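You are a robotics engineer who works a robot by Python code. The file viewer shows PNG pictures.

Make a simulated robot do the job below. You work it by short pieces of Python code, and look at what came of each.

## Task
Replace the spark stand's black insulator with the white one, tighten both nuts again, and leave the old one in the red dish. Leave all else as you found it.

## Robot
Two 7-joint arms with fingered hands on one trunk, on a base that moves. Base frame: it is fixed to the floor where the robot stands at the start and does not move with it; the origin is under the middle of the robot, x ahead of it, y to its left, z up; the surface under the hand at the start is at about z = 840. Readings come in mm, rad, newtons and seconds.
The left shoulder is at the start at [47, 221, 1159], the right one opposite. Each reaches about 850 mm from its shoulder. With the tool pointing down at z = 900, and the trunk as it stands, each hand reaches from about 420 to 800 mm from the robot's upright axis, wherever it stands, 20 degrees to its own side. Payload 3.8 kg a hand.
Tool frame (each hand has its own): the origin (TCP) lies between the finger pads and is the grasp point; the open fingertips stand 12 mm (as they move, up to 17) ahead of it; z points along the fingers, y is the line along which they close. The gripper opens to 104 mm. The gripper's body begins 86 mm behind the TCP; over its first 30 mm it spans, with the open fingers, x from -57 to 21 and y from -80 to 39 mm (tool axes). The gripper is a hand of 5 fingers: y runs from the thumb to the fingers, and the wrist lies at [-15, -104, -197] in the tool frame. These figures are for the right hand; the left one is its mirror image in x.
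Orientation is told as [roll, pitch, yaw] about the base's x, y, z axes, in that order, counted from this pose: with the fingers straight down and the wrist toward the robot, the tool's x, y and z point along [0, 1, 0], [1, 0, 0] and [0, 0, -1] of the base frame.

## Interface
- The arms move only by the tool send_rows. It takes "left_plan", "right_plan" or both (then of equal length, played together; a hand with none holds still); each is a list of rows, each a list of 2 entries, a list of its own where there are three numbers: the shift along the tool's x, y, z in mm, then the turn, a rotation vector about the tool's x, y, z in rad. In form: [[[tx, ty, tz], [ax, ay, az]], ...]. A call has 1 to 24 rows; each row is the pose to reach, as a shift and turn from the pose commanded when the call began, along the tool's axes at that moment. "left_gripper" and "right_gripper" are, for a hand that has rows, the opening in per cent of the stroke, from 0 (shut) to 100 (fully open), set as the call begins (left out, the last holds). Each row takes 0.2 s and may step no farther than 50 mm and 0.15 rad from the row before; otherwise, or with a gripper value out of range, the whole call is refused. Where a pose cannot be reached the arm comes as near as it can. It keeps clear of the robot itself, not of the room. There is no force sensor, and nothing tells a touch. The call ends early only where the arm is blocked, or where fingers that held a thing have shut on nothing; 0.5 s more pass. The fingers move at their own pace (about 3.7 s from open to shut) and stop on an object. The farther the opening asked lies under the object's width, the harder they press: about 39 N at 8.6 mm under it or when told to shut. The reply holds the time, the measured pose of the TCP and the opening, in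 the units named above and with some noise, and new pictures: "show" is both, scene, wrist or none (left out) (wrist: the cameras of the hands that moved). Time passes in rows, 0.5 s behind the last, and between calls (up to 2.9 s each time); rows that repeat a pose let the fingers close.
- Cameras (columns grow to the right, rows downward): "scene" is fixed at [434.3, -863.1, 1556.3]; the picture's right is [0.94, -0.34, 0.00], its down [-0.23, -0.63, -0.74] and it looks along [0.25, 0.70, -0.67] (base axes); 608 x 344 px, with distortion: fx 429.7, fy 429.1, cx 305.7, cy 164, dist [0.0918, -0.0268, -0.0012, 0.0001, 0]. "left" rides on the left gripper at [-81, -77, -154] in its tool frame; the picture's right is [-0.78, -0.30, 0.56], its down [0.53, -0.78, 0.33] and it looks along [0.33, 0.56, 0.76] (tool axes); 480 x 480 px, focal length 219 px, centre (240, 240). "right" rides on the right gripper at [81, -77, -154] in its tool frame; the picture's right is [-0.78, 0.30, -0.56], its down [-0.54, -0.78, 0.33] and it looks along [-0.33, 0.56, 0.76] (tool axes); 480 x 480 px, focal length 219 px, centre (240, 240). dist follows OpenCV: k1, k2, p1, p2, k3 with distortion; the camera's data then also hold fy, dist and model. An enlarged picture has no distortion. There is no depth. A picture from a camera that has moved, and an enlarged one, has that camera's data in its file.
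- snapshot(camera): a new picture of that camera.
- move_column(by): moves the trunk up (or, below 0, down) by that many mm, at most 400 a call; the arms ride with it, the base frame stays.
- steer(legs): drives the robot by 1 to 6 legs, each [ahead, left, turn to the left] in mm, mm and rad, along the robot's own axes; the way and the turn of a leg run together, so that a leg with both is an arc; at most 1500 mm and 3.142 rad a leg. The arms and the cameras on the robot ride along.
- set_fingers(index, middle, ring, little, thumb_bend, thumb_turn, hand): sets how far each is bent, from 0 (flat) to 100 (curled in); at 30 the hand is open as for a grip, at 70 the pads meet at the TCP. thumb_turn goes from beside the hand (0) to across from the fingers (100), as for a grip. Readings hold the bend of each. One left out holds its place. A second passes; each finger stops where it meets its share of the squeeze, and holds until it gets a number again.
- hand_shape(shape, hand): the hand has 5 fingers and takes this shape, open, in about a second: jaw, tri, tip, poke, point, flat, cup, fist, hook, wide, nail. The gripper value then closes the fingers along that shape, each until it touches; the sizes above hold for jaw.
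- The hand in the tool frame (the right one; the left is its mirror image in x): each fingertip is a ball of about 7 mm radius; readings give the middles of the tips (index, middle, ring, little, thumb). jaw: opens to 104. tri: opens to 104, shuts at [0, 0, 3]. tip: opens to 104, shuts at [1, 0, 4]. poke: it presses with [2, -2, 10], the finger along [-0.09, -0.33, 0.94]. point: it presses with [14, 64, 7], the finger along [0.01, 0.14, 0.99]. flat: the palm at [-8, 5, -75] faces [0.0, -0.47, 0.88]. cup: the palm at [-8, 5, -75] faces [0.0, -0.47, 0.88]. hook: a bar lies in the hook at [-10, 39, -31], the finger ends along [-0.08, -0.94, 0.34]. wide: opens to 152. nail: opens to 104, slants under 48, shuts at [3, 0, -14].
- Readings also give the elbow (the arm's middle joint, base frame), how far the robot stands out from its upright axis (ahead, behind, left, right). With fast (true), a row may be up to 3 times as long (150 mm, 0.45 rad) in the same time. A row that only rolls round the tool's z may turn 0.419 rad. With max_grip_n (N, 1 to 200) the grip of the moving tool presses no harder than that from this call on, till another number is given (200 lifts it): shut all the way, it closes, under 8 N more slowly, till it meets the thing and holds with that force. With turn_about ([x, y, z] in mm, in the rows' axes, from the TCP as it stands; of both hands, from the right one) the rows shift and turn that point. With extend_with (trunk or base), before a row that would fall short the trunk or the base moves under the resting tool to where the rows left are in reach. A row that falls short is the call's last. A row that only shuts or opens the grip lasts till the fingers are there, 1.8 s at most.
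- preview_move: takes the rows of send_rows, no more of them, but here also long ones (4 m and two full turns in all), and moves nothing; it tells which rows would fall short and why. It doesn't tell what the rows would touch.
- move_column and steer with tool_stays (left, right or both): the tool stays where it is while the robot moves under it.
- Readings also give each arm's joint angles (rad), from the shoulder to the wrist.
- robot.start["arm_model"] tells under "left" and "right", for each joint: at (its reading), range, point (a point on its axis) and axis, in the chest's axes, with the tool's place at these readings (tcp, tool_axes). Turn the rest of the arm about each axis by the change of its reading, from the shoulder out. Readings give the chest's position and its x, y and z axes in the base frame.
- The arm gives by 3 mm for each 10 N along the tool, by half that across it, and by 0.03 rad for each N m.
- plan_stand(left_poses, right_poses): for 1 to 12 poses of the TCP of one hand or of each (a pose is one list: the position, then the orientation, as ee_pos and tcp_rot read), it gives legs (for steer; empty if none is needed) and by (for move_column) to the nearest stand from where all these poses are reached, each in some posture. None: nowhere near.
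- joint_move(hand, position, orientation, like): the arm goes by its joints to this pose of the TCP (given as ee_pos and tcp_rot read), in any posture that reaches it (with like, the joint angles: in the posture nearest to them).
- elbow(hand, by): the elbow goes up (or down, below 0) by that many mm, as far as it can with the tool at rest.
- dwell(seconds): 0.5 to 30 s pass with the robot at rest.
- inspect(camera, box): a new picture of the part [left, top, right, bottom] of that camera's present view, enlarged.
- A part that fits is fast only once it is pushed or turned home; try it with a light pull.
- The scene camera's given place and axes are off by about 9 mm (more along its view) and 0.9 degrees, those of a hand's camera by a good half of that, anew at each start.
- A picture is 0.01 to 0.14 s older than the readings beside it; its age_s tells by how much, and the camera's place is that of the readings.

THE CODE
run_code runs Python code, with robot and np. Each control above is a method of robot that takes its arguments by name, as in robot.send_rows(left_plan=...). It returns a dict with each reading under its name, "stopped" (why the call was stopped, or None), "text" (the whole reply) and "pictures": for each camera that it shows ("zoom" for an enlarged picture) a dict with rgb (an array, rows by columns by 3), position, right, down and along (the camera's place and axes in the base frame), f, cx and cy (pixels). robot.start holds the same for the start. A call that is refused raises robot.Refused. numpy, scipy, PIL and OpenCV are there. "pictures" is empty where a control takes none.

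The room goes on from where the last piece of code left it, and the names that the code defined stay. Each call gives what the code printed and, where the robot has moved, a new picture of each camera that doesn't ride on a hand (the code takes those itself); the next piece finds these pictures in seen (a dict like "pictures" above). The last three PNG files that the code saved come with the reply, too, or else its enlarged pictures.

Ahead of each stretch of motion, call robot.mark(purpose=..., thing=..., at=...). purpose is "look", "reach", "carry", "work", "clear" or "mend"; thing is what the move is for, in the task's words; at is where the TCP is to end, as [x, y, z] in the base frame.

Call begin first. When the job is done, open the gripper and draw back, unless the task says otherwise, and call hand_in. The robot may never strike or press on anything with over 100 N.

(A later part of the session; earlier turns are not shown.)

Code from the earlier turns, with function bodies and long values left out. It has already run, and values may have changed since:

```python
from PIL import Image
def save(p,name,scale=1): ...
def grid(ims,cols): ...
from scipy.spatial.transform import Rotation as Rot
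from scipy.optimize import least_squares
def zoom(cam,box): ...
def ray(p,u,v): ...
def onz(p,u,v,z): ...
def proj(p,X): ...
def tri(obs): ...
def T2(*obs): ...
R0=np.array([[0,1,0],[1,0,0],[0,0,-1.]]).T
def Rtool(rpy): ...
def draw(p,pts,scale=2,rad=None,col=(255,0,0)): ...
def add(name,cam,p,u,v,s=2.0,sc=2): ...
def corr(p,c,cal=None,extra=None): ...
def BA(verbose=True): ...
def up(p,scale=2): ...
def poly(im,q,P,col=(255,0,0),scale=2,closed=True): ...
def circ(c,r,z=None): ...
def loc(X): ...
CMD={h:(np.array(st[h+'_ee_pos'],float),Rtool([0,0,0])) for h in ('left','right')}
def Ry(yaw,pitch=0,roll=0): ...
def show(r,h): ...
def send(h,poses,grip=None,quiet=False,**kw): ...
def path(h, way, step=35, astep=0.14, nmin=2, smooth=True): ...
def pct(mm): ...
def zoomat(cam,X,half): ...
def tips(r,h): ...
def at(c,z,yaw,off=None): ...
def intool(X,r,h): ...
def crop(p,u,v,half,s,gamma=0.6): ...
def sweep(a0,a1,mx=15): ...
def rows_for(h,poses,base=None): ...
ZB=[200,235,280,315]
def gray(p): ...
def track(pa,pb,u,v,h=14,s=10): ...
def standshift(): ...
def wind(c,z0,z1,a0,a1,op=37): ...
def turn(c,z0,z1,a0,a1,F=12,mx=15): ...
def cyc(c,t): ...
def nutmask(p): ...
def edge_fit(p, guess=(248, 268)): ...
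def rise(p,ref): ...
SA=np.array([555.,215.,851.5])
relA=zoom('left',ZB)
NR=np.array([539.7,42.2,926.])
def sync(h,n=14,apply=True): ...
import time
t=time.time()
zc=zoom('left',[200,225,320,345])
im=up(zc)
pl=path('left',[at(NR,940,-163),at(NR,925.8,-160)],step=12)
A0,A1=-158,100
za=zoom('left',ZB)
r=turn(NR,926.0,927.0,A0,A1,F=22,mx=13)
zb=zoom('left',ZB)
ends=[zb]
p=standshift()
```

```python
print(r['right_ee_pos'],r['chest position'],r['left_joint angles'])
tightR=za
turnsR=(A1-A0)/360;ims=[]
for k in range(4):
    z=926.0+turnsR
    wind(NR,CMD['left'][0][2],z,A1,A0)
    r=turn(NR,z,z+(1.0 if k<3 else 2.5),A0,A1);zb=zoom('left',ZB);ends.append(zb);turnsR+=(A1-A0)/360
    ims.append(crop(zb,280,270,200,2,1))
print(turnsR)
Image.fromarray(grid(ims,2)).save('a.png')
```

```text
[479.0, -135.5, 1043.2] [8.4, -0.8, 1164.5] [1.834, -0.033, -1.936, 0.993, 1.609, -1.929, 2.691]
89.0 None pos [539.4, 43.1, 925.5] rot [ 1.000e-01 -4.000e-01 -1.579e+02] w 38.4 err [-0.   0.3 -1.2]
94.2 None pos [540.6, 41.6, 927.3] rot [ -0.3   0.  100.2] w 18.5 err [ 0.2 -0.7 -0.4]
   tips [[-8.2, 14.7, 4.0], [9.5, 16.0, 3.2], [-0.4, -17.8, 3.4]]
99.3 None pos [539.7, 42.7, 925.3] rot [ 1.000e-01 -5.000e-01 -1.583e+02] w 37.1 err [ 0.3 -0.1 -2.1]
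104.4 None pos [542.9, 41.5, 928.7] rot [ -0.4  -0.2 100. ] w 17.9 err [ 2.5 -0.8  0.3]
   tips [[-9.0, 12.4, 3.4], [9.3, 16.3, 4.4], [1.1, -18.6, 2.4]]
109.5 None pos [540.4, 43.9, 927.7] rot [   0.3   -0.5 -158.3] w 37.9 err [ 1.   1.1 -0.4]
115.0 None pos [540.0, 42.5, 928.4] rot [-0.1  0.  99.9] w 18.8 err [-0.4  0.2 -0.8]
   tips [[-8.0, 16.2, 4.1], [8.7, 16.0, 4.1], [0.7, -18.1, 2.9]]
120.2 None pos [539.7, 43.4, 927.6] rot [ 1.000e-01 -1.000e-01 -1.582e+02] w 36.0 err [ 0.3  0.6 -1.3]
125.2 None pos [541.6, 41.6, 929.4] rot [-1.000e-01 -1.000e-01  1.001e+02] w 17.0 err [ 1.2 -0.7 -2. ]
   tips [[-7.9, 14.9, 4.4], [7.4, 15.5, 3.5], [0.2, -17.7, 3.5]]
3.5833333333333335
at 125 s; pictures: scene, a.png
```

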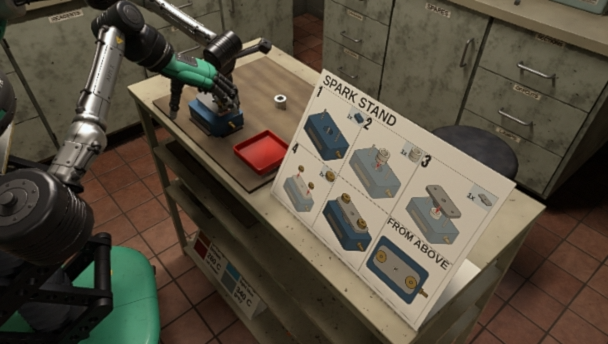

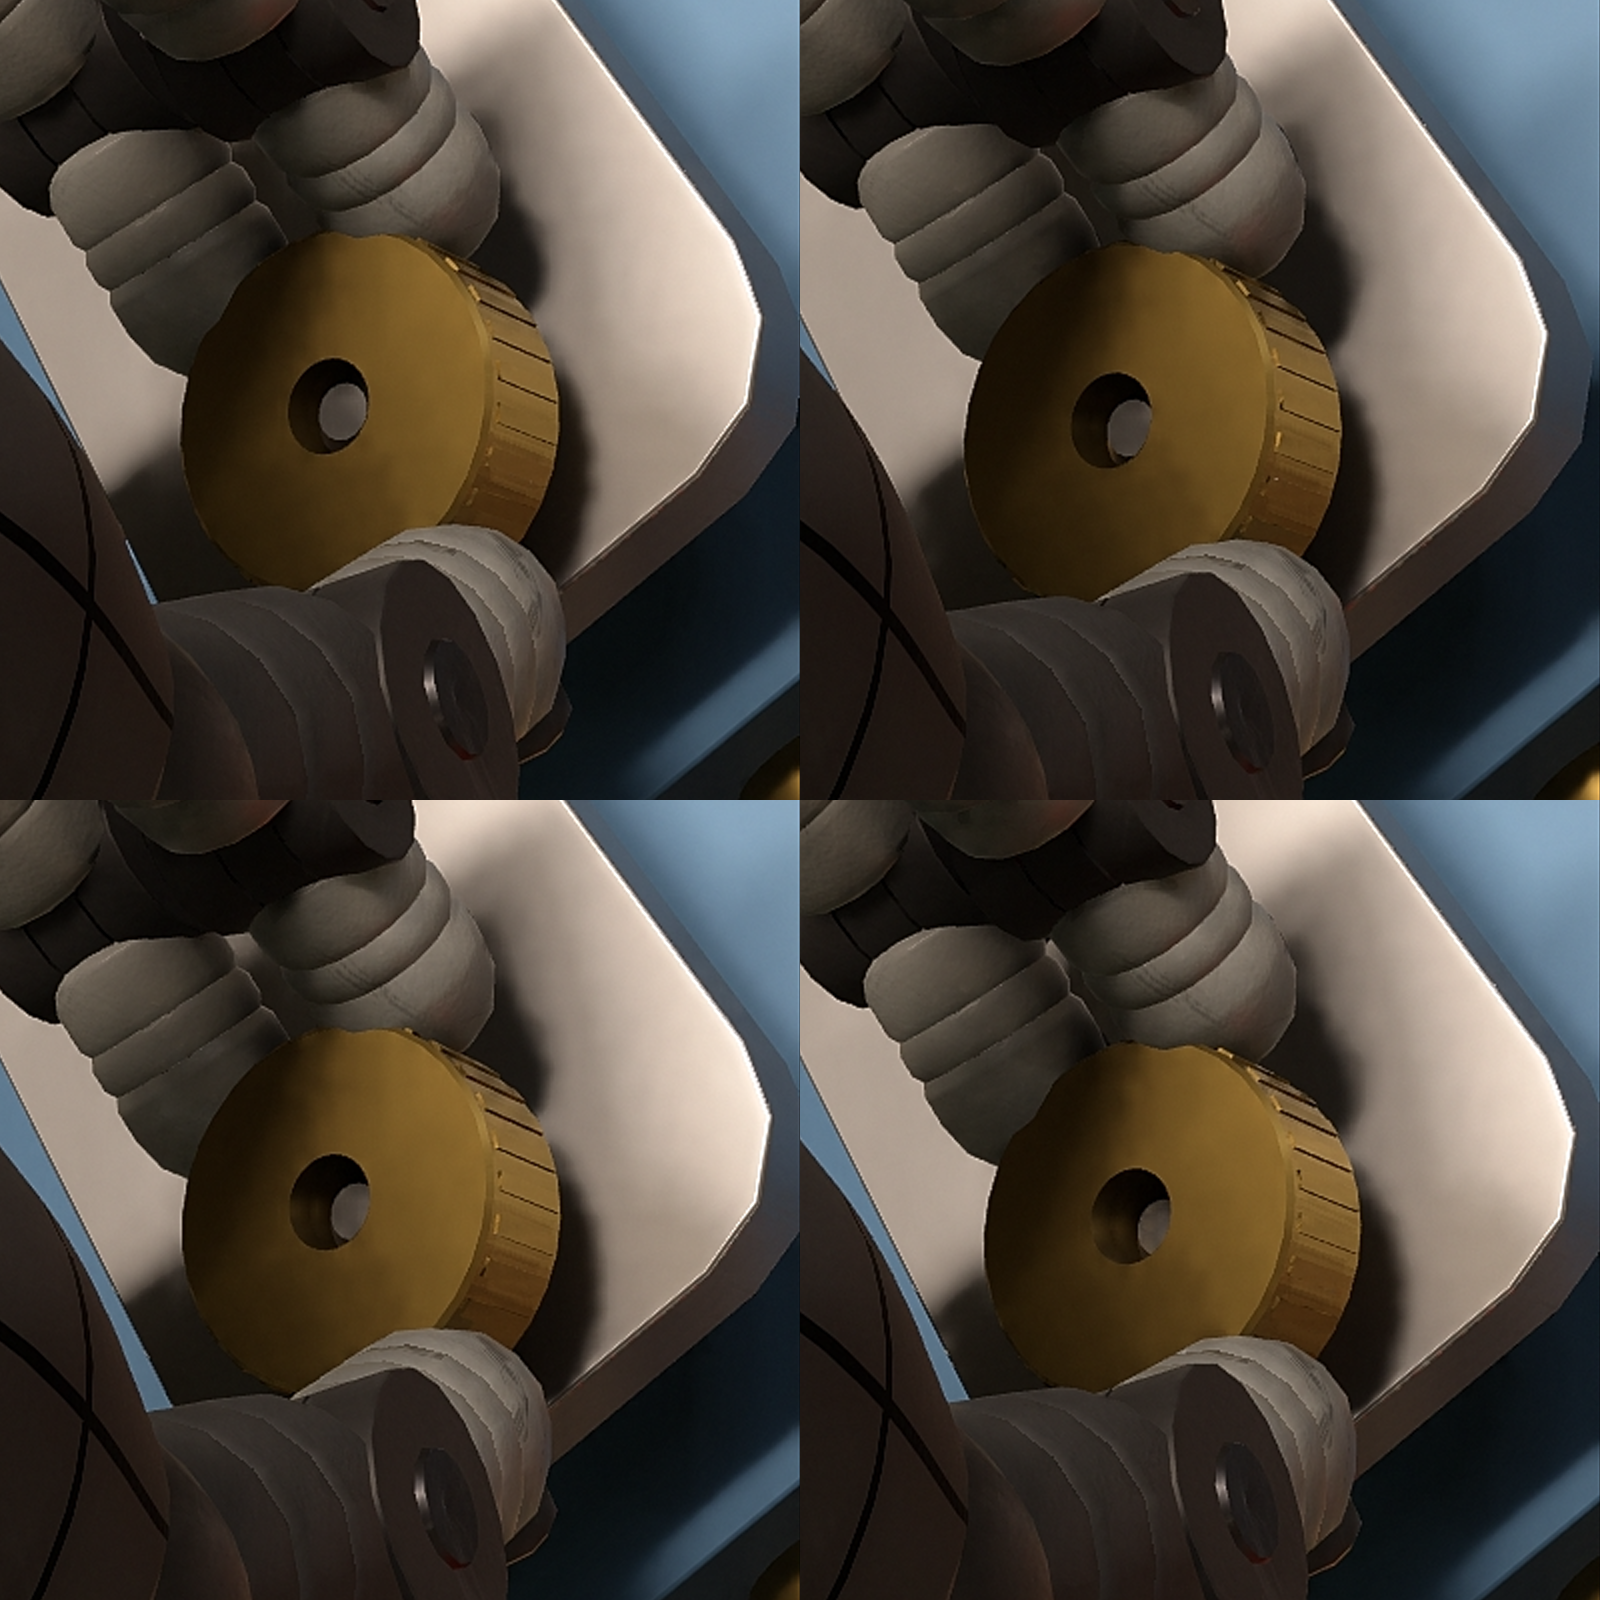

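```python
za,zb=cyc(NR,turnsR);turnsR+=(A1-A0)/360
Image.fromarray(grid([up(za),up(zb)],2)).save('a.png')
```

```text
130.5 None pos [538.8, 42.7, 930.0] rot [-1.000e-01 -3.000e-01 -1.581e+02] w 36.7 err [-0.6 -0.1  0.4]
135.8 None pos [540.3, 41.3, 932.0] rot [1.000e-01 2.000e-01 1.003e+02] w 19.2 err [-0.1 -1.  -0.1]
   tips [[-9.3, 13.6, 2.9], [8.8, 15.5, 4.0], [-0.1, -18.5, 2.9]]
at 136 s; pictures: scene, a.png
```

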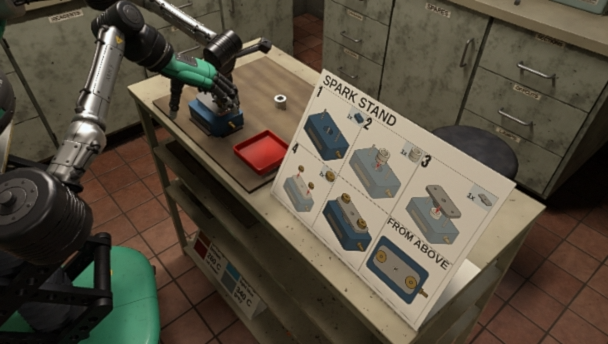

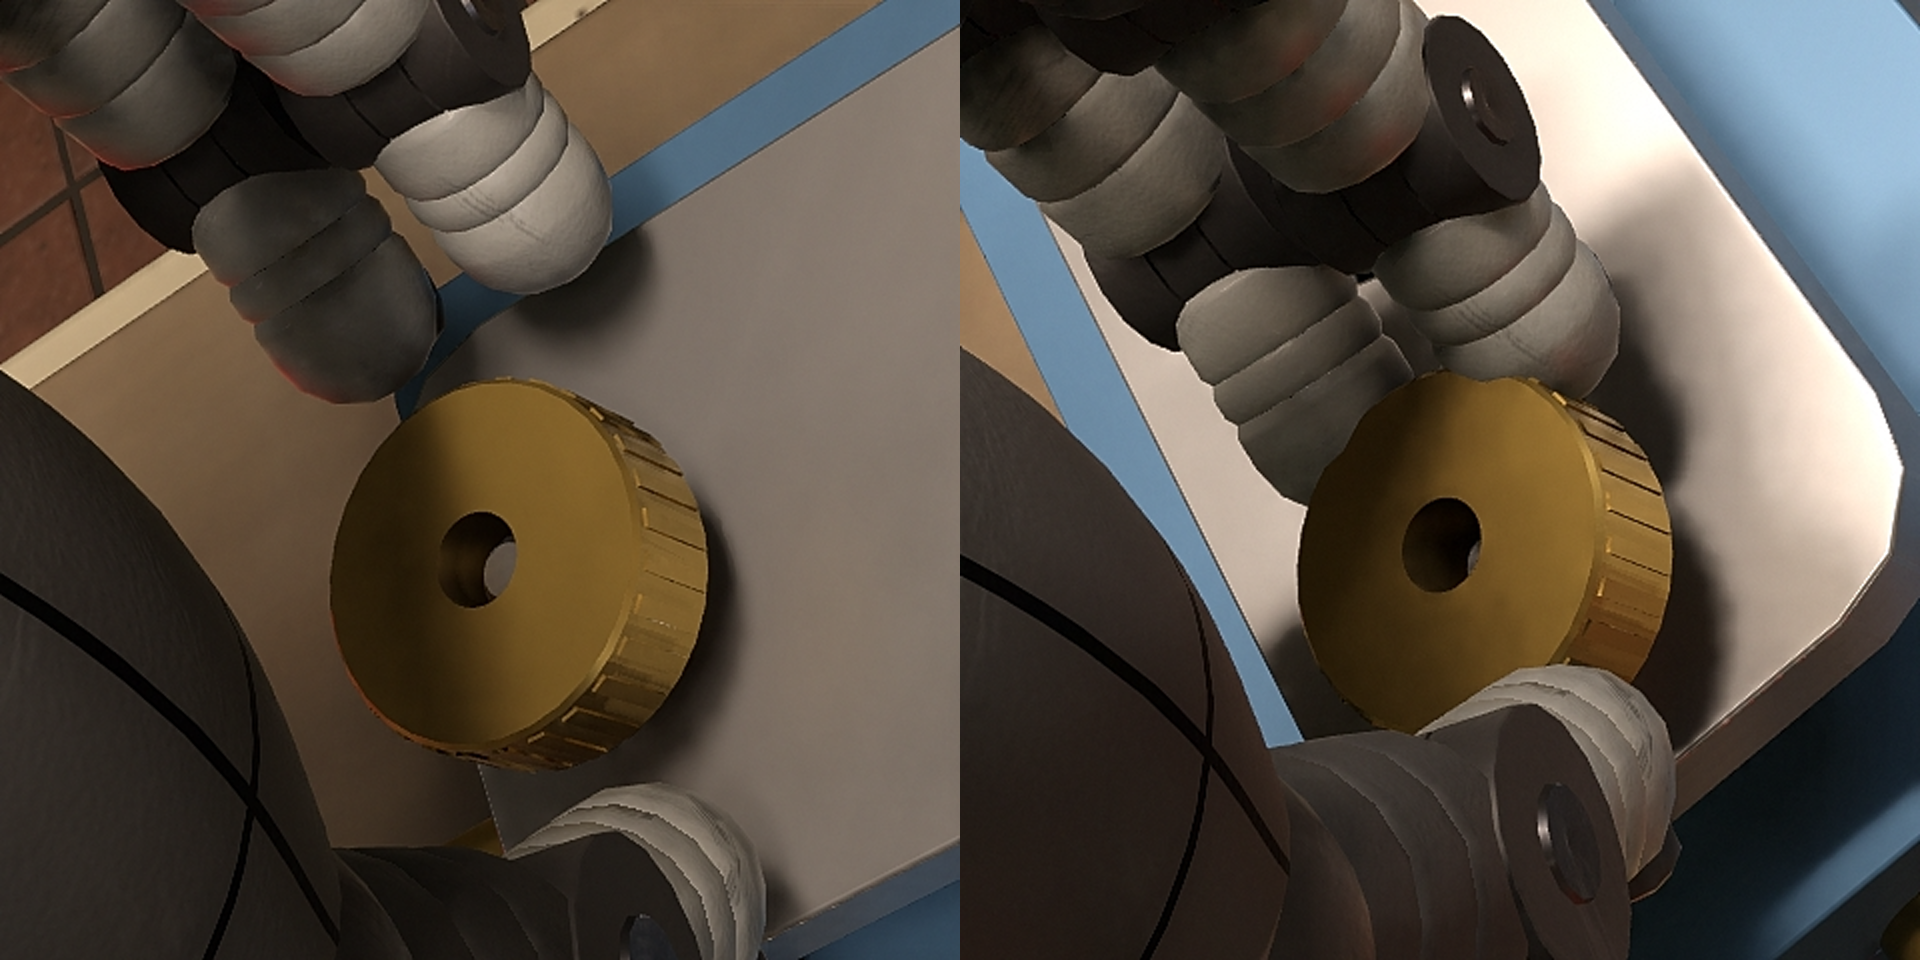

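```python
SB=np.array([635.,190.,851.5])
def safe(h,pl):
    t=robot.preview_move(**{h+'_plan':rows_for(h,pl[:24])})['text']
    if 'every row is in reach' not in t: raise RuntimeError(t)
    return pl
robot.mark(purpose='carry',thing='right nut',at=[635.,190.,865.])
r=send('left',safe('left',[at(NR,z,A1) for z in (934,937,941,946,952)]))
zc2=zoom('left',[200,225,320,345]);save(zc2,'a.png',2);liftR=zoom('left',ZB)
print(edge_fit(zb),edge_fit(liftR))
assert abs(edge_fit(zb)[0]-edge_fit(liftR)[0])<8
pl=path('left',[at([585,80],952,75),at(SB,905,28),at(SB,878,20)],step=30,astep=0.145)
r=send('left',safe('left',pl+[at(SB,z,20) for z in (871,867,865)]))
za=zoom('left',ZB);Image.fromarray(grid([up(liftR),up(za)],2)).save('b.png')
save(zoomat('scene',SB,28),'c.png',2)
```

```text
137.2 None pos [540.8, 42.7, 950.0] rot [  0.1   0.1 100. ] w 20.7 err [ 0.4  0.4 -2. ]
(np.float32(170.2122), np.float32(357.23694)) (np.float32(169.02444), np.float32(350.82578))
140.2 None pos [636.5, 190.2, 865.5] rot [-0.1 -0.2 19.9] w 20.9 err [1.3 0.9 0.5]
at 140 s; pictures: scene, a.png, b.png, c.png
```

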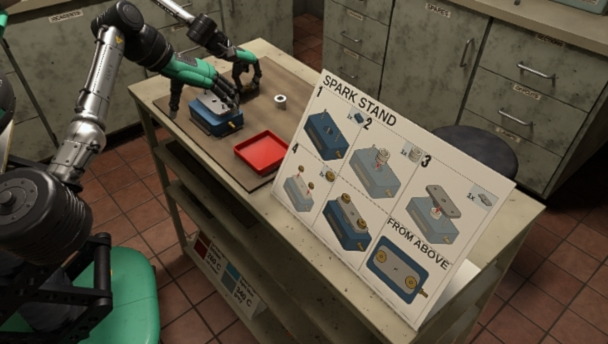

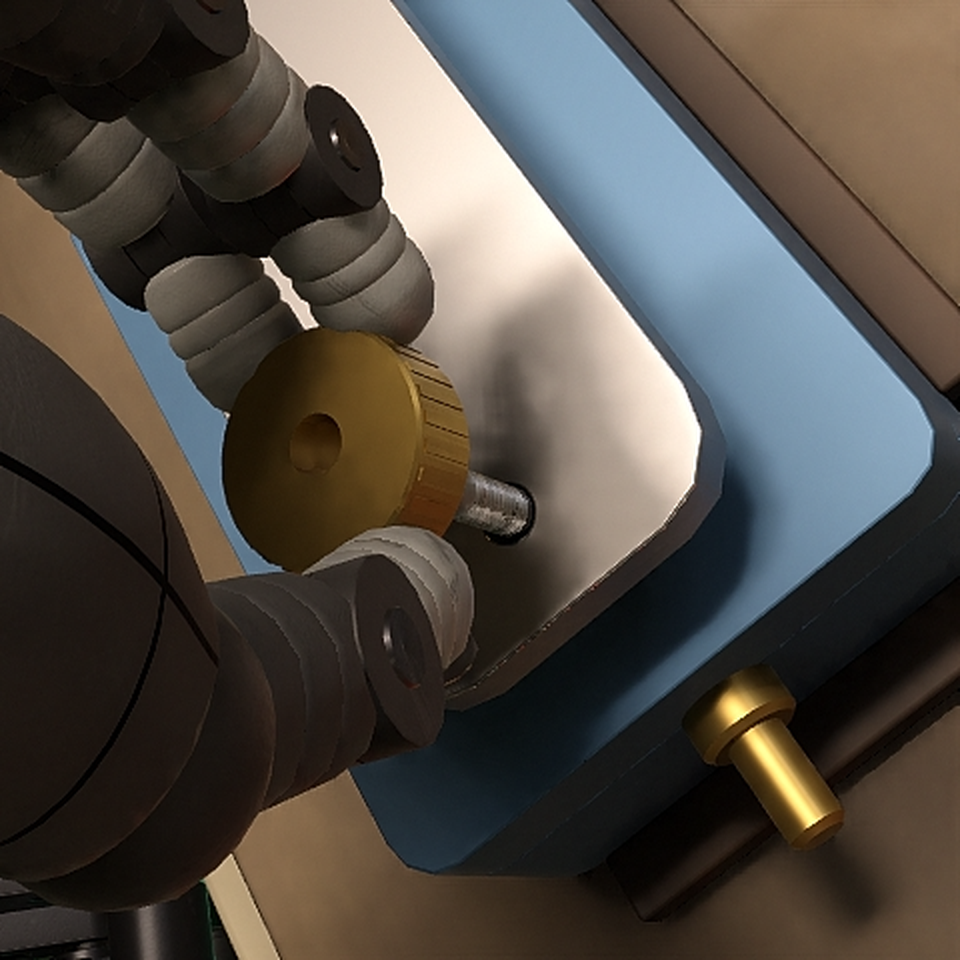

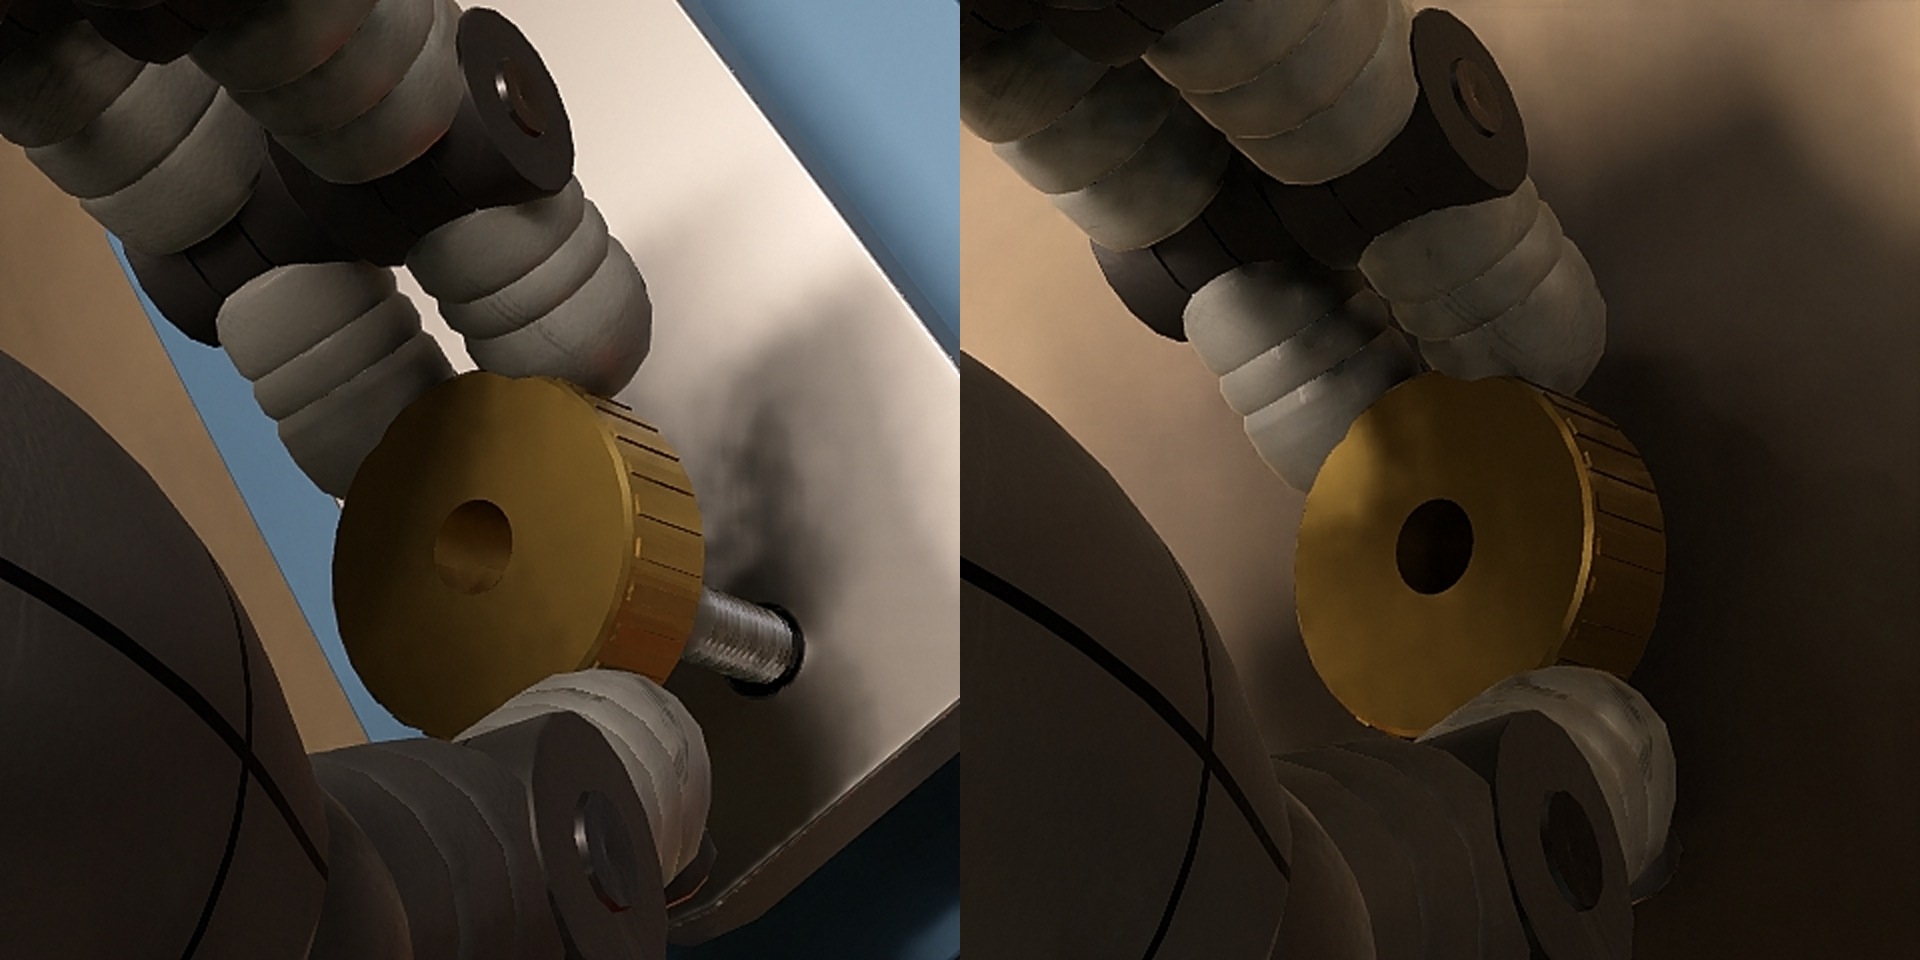

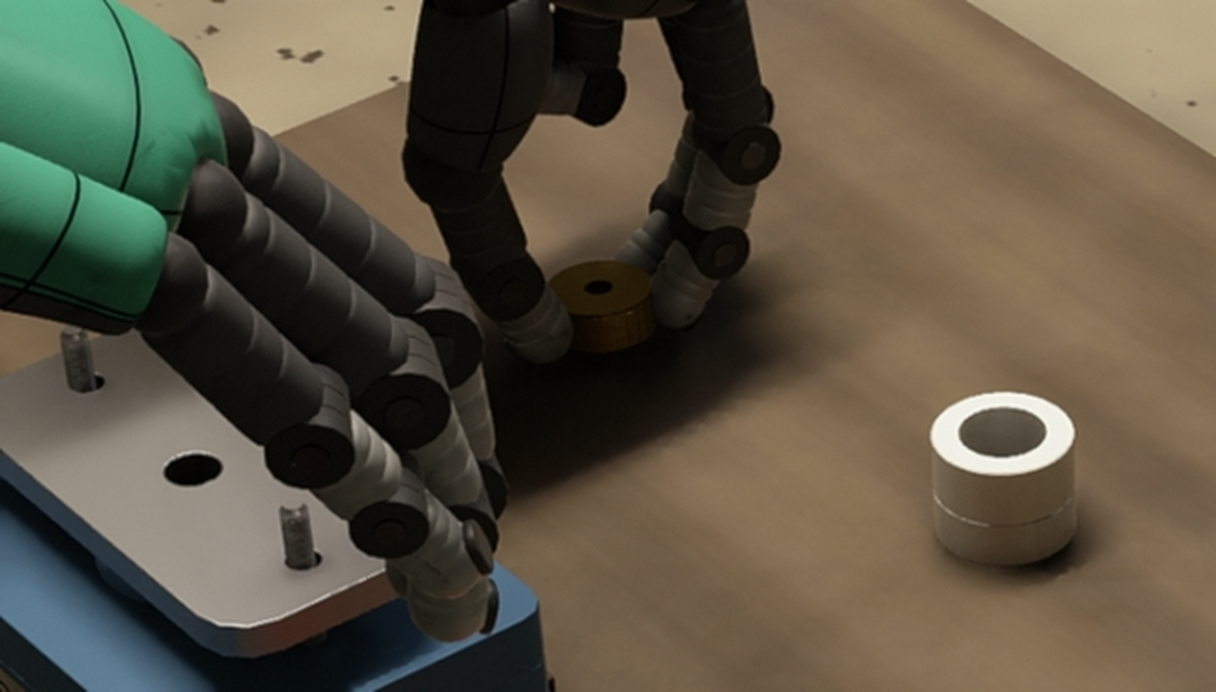

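```python
robot.mark(purpose='clear',thing='right nut',at=[635.,190.,900.])
r=send('left',[CMD['left']],grip=pct(40))
relB=zoom('left',ZB);poseB=CMD['left'];save(relB,'a.png',2)
PC=np.array([524.5,81.0,912.3]);YP=21.7;Z0=np.zeros(3)
robot.mark(purpose='reach',thing='top plate',at=[524.5,81.,913.])
pl=path('left',[at(SB,895,20),at([600,160],950,21,Z0),at([535,92],957,YP,Z0),at(PC,945,YP,Z0)],step=32)
r=send('left',safe('left',pl),grip=pct(72));print(r['left_fingertips'])
pa=zoomat('left',PC,75);save(pa,'b.png',2)
p=standshift();save(p,'c.png',2);sP=p
```

```text
141.9 None pos [636.4, 190.0, 865.8] rot [-0.1 -0.2 19.9] w 40.1 err [1.2 0.7 0.8]
144.0 None pos [524.8, 81.1, 943.3] rot [ 0.3  0.  21.9] w 69.8 err [ 0.3  0.1 -1.7]
[[-9.1, 42.7, 4.1], [8.4, 43.4, 4.5], [25.0, -6.9, -56.4], [35.6, -8.2, -61.9], [0.3, -43.6, 2.7]]
[('Lcorner', [0.8, 0.8], 0.75), ('nipple', [1.1, 0.8], 1.0), ('nutR', [-2.1, 8.7], 0.34), ('Ncorner', [1.6, 0.2], 0.9)]
at 144 s; pictures: scene, a.png, b.png, c.png
```

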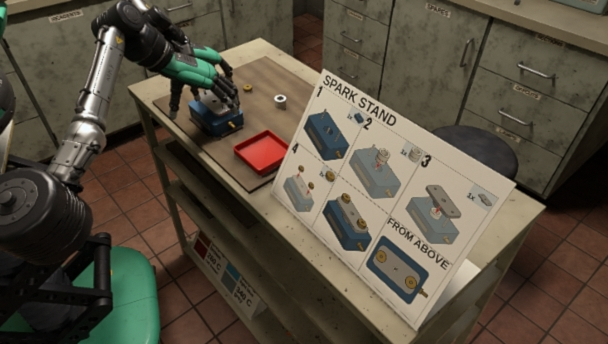

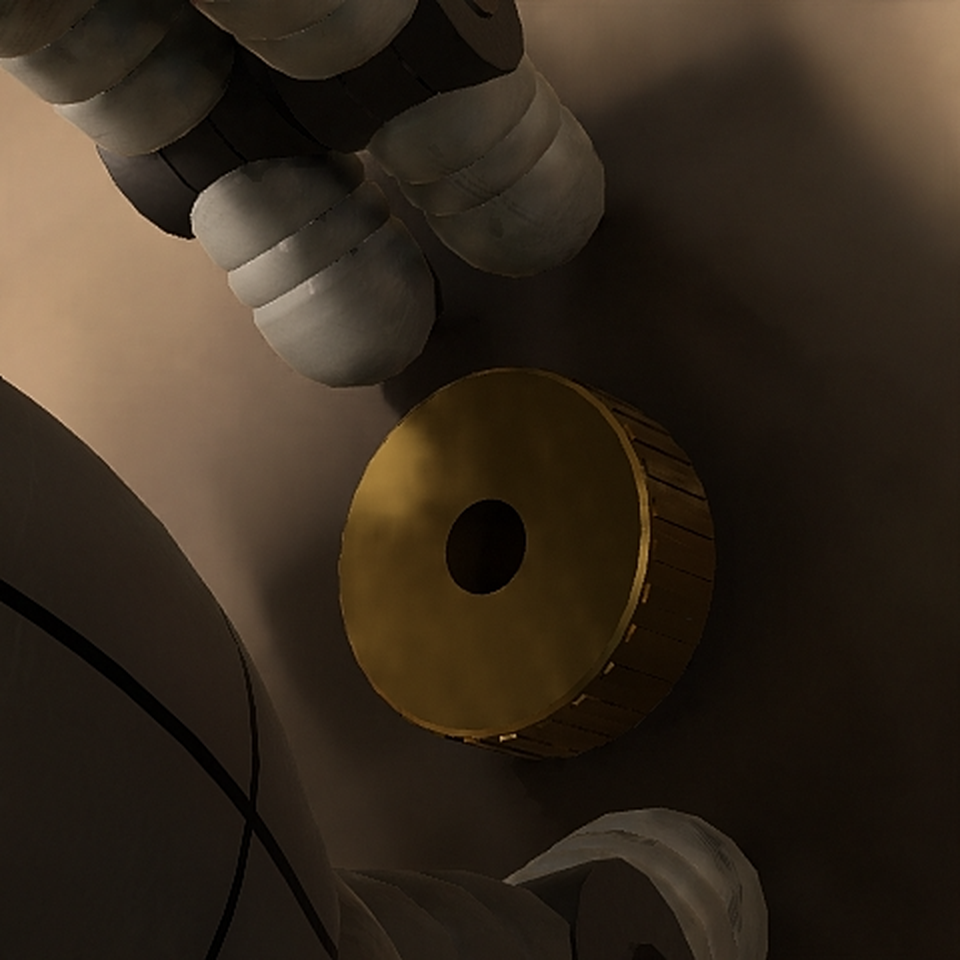

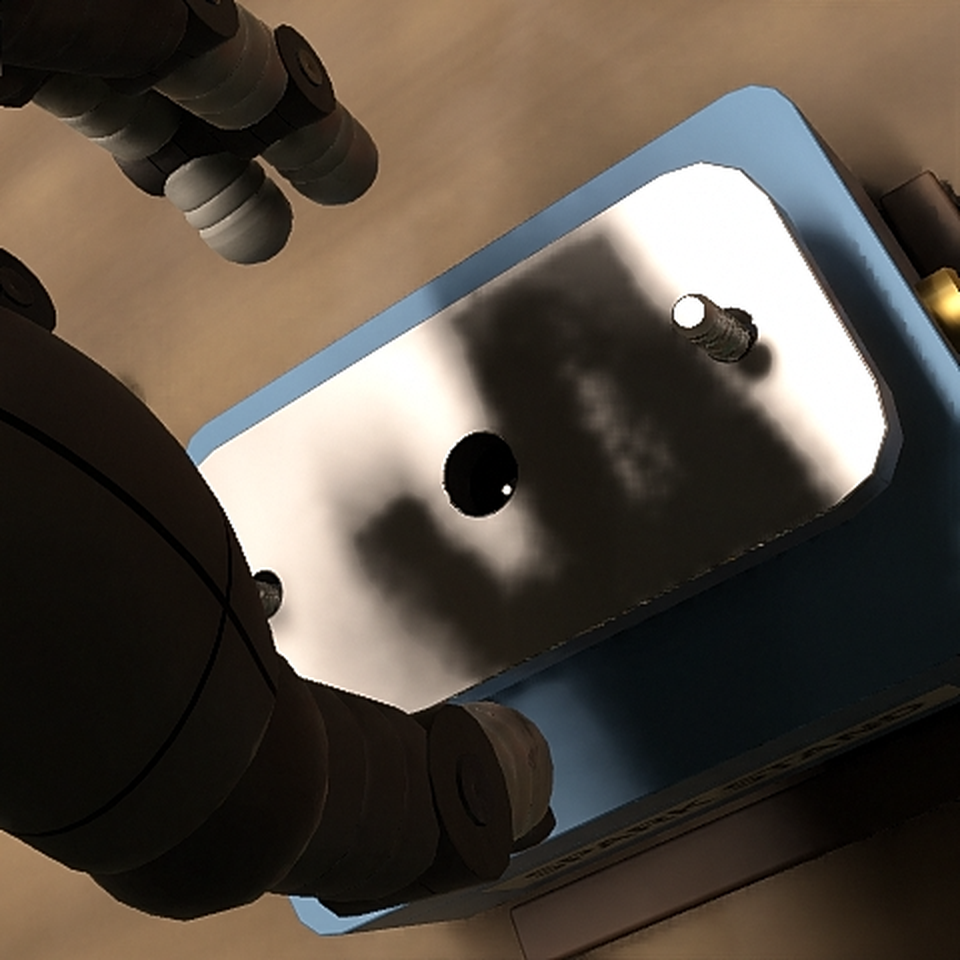

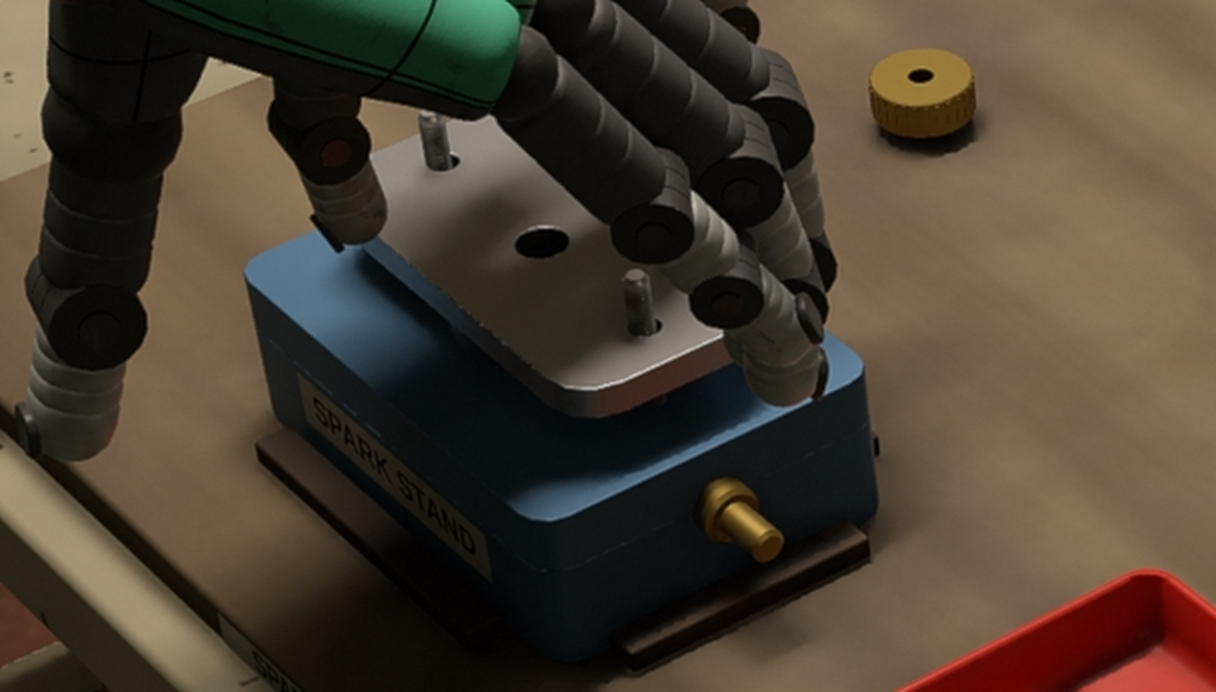

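```python
q=corr(pa,'left')
def o2(q,u,v,z): return onz(q,u/2,v/2,z)
print('centre',o2(q,480.5,473.5,912.3).round(1),'studR',o2(q,688,311,925.6).round(1),'holeR',o2(q,731,334,912.3).round(1),'holeL',o2(q,262,594,912.3).round(1))
for a,b in [((215,452),(660,179)),((425,708),(825,512))]:
    d=o2(q,*a,912.3)-o2(q,*b,912.3);print(np.degrees(np.arctan2(d[1],d[0]))-90)
PC=np.array([525.0,81.0,912.3])
```

```text
centre [525.7  80.7 912.3] studR [540.7  42.4 925.6] holeR [540.9  41.3 912.3] holeL [510.6 120.1 912.3]
21.303480433293274
20.95828984347783
at 144 s; pictures: none, as the robot has not moved
```

```python
YP=21.2
r=send('left',path('left',[at(PC,913.3,YP,Z0)],step=12))
PB=[165,190,345,370]
pb0=zoom('left',PB);s0=zoom('scene',[180,80,260,140])
r=send('left',[CMD['left']],grip=pct(40),max_grip_n=18);print(r['left_fingertips'])
pb1=zoom('left',PB);s1=zoom('scene',[180,80,260,140])
Image.fromarray(grid([up(pb0),up(pb1)],2)).save('a.png');Image.fromarray(grid([up(s0),up(s1)],1)).save('b.png')
```

```text
145.1 None pos [524.7, 82.4, 912.2] rot [ 0.4  0.1 21.3] w 69.8 err [-0.3  1.4 -1.1]
146.4 None pos [524.5, 82.4, 912.4] rot [ 0.4  0.1 21.3] w 47.3 err [-0.5  1.4 -0.9]
[[-7.4, 32.0, 4.2], [7.9, 32.2, 3.3], [24.8, -7.6, -61.7], [36.1, -8.5, -66.7], [-0.4, -32.3, 3.0]]
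at 146 s; pictures: scene, a.png, b.png
```

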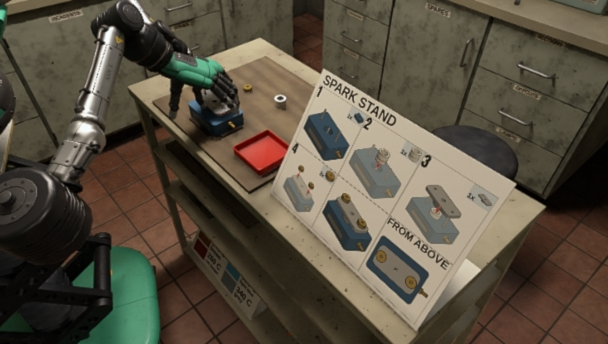

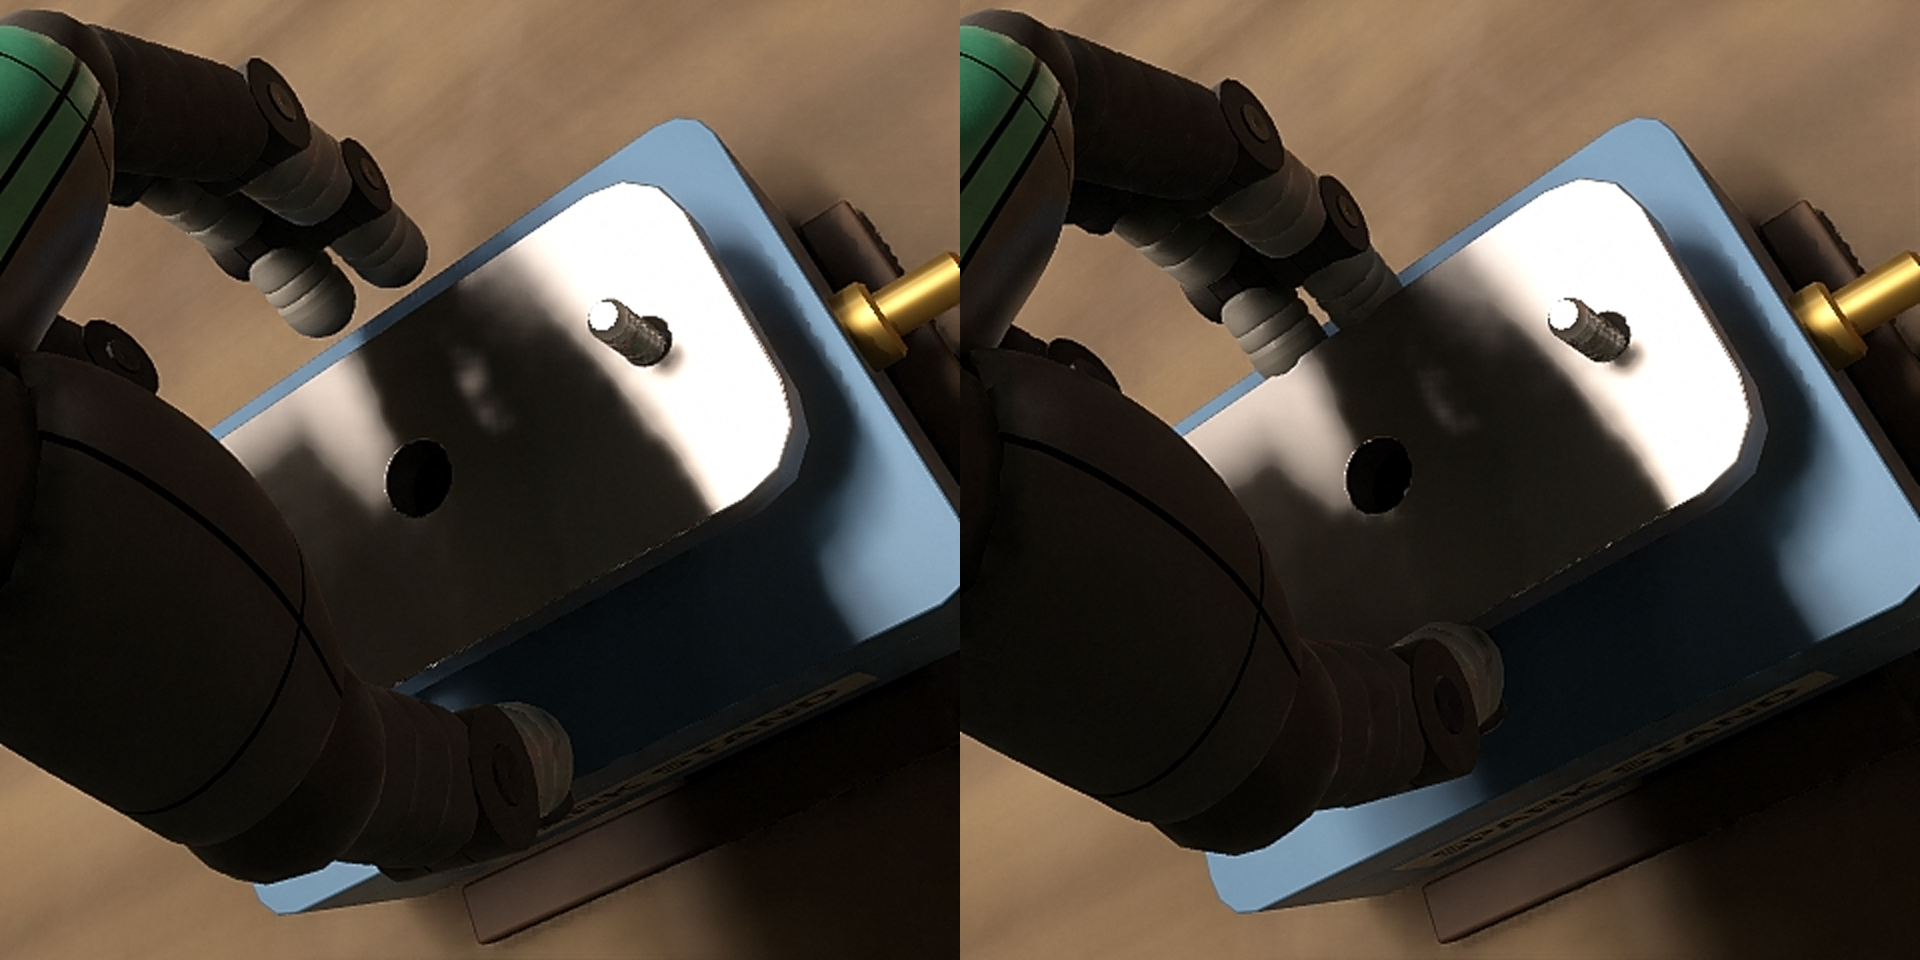

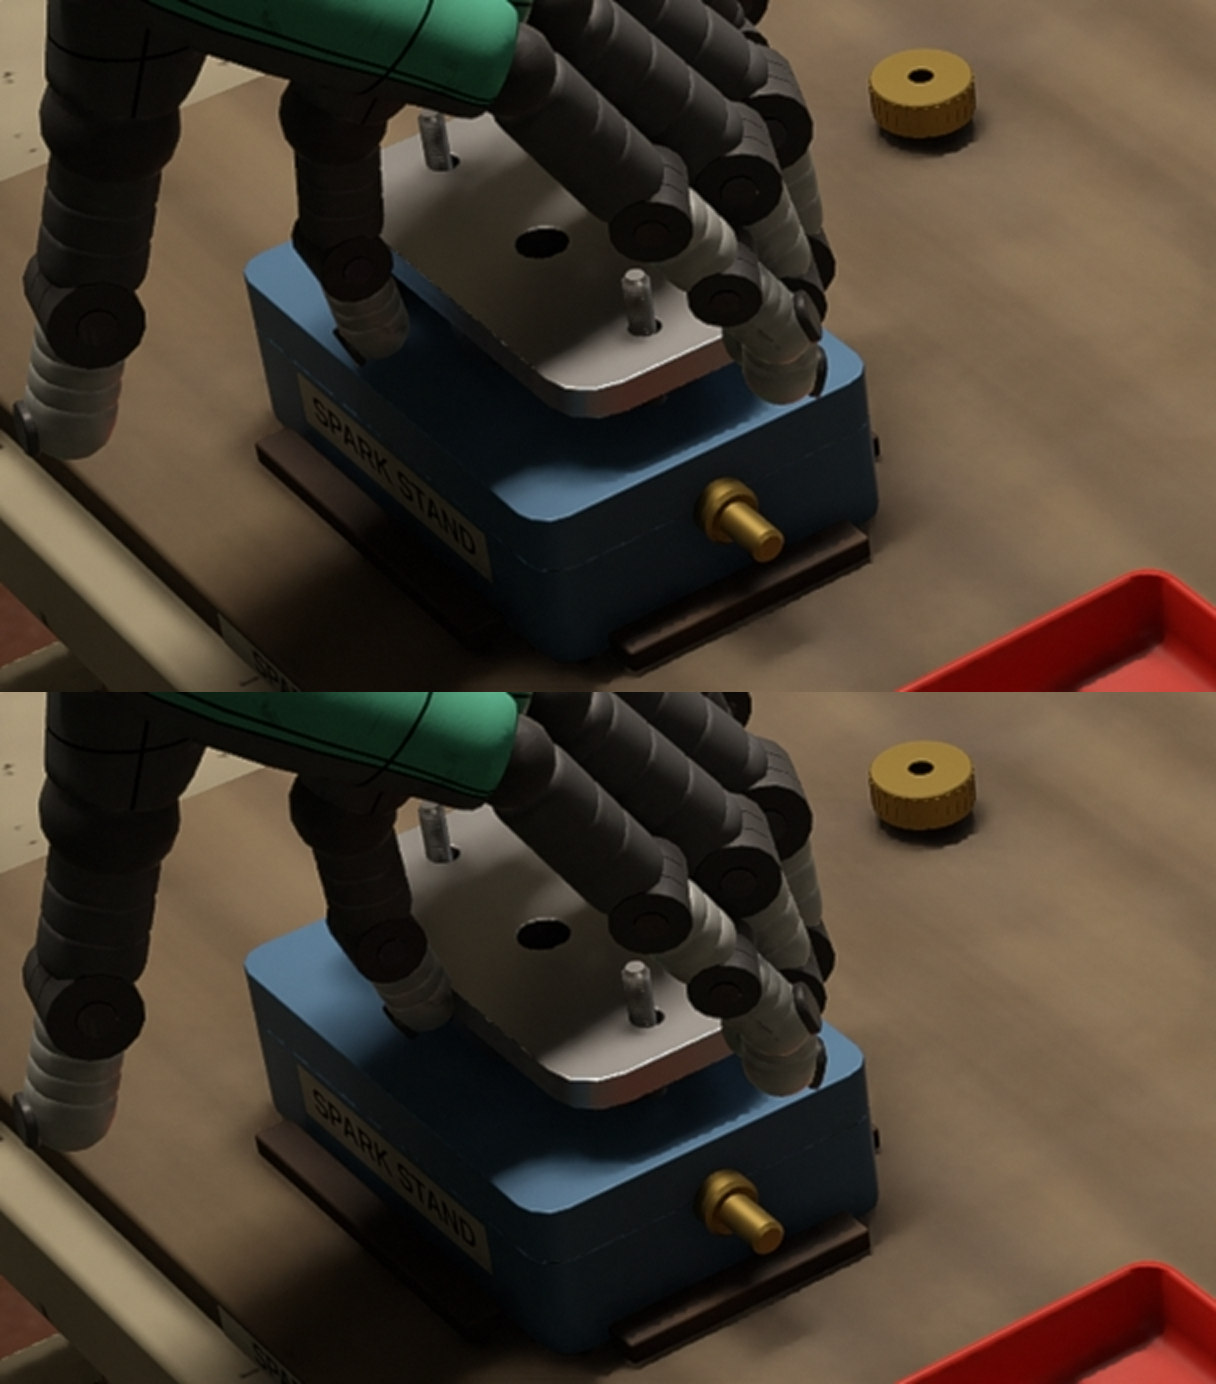

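```python
robot.mark(purpose='carry',thing='top plate',at=[525.,81.,938.])
r=send('left',[at(PC,913.3+dz,YP,Z0) for dz in (1.5,4,7,11,15,19,22,25)]);print(r['left_fingertips'])
pb2=zoom('left',PB);s2=zoom('scene',[180,80,260,140]);rr=zoom('right',[0,115,125,240])
save(pb2,'a.png',2);save(s2,'b.png',2);save(rr,'c.png',2)
```

```text
148.4 None pos [524.9, 82.5, 937.4] rot [ 0.4  0.  21.3] w 46.5 err [-0.1  1.5 -0.9]
[[-8.4, 30.5, 4.4], [8.6, 31.1, 3.8], [26.3, -4.6, -65.7], [37.1, -4.6, -71.0], [-0.4, -32.3, 3.0]]
at 148 s; pictures: scene, a.png, b.png, c.png
```

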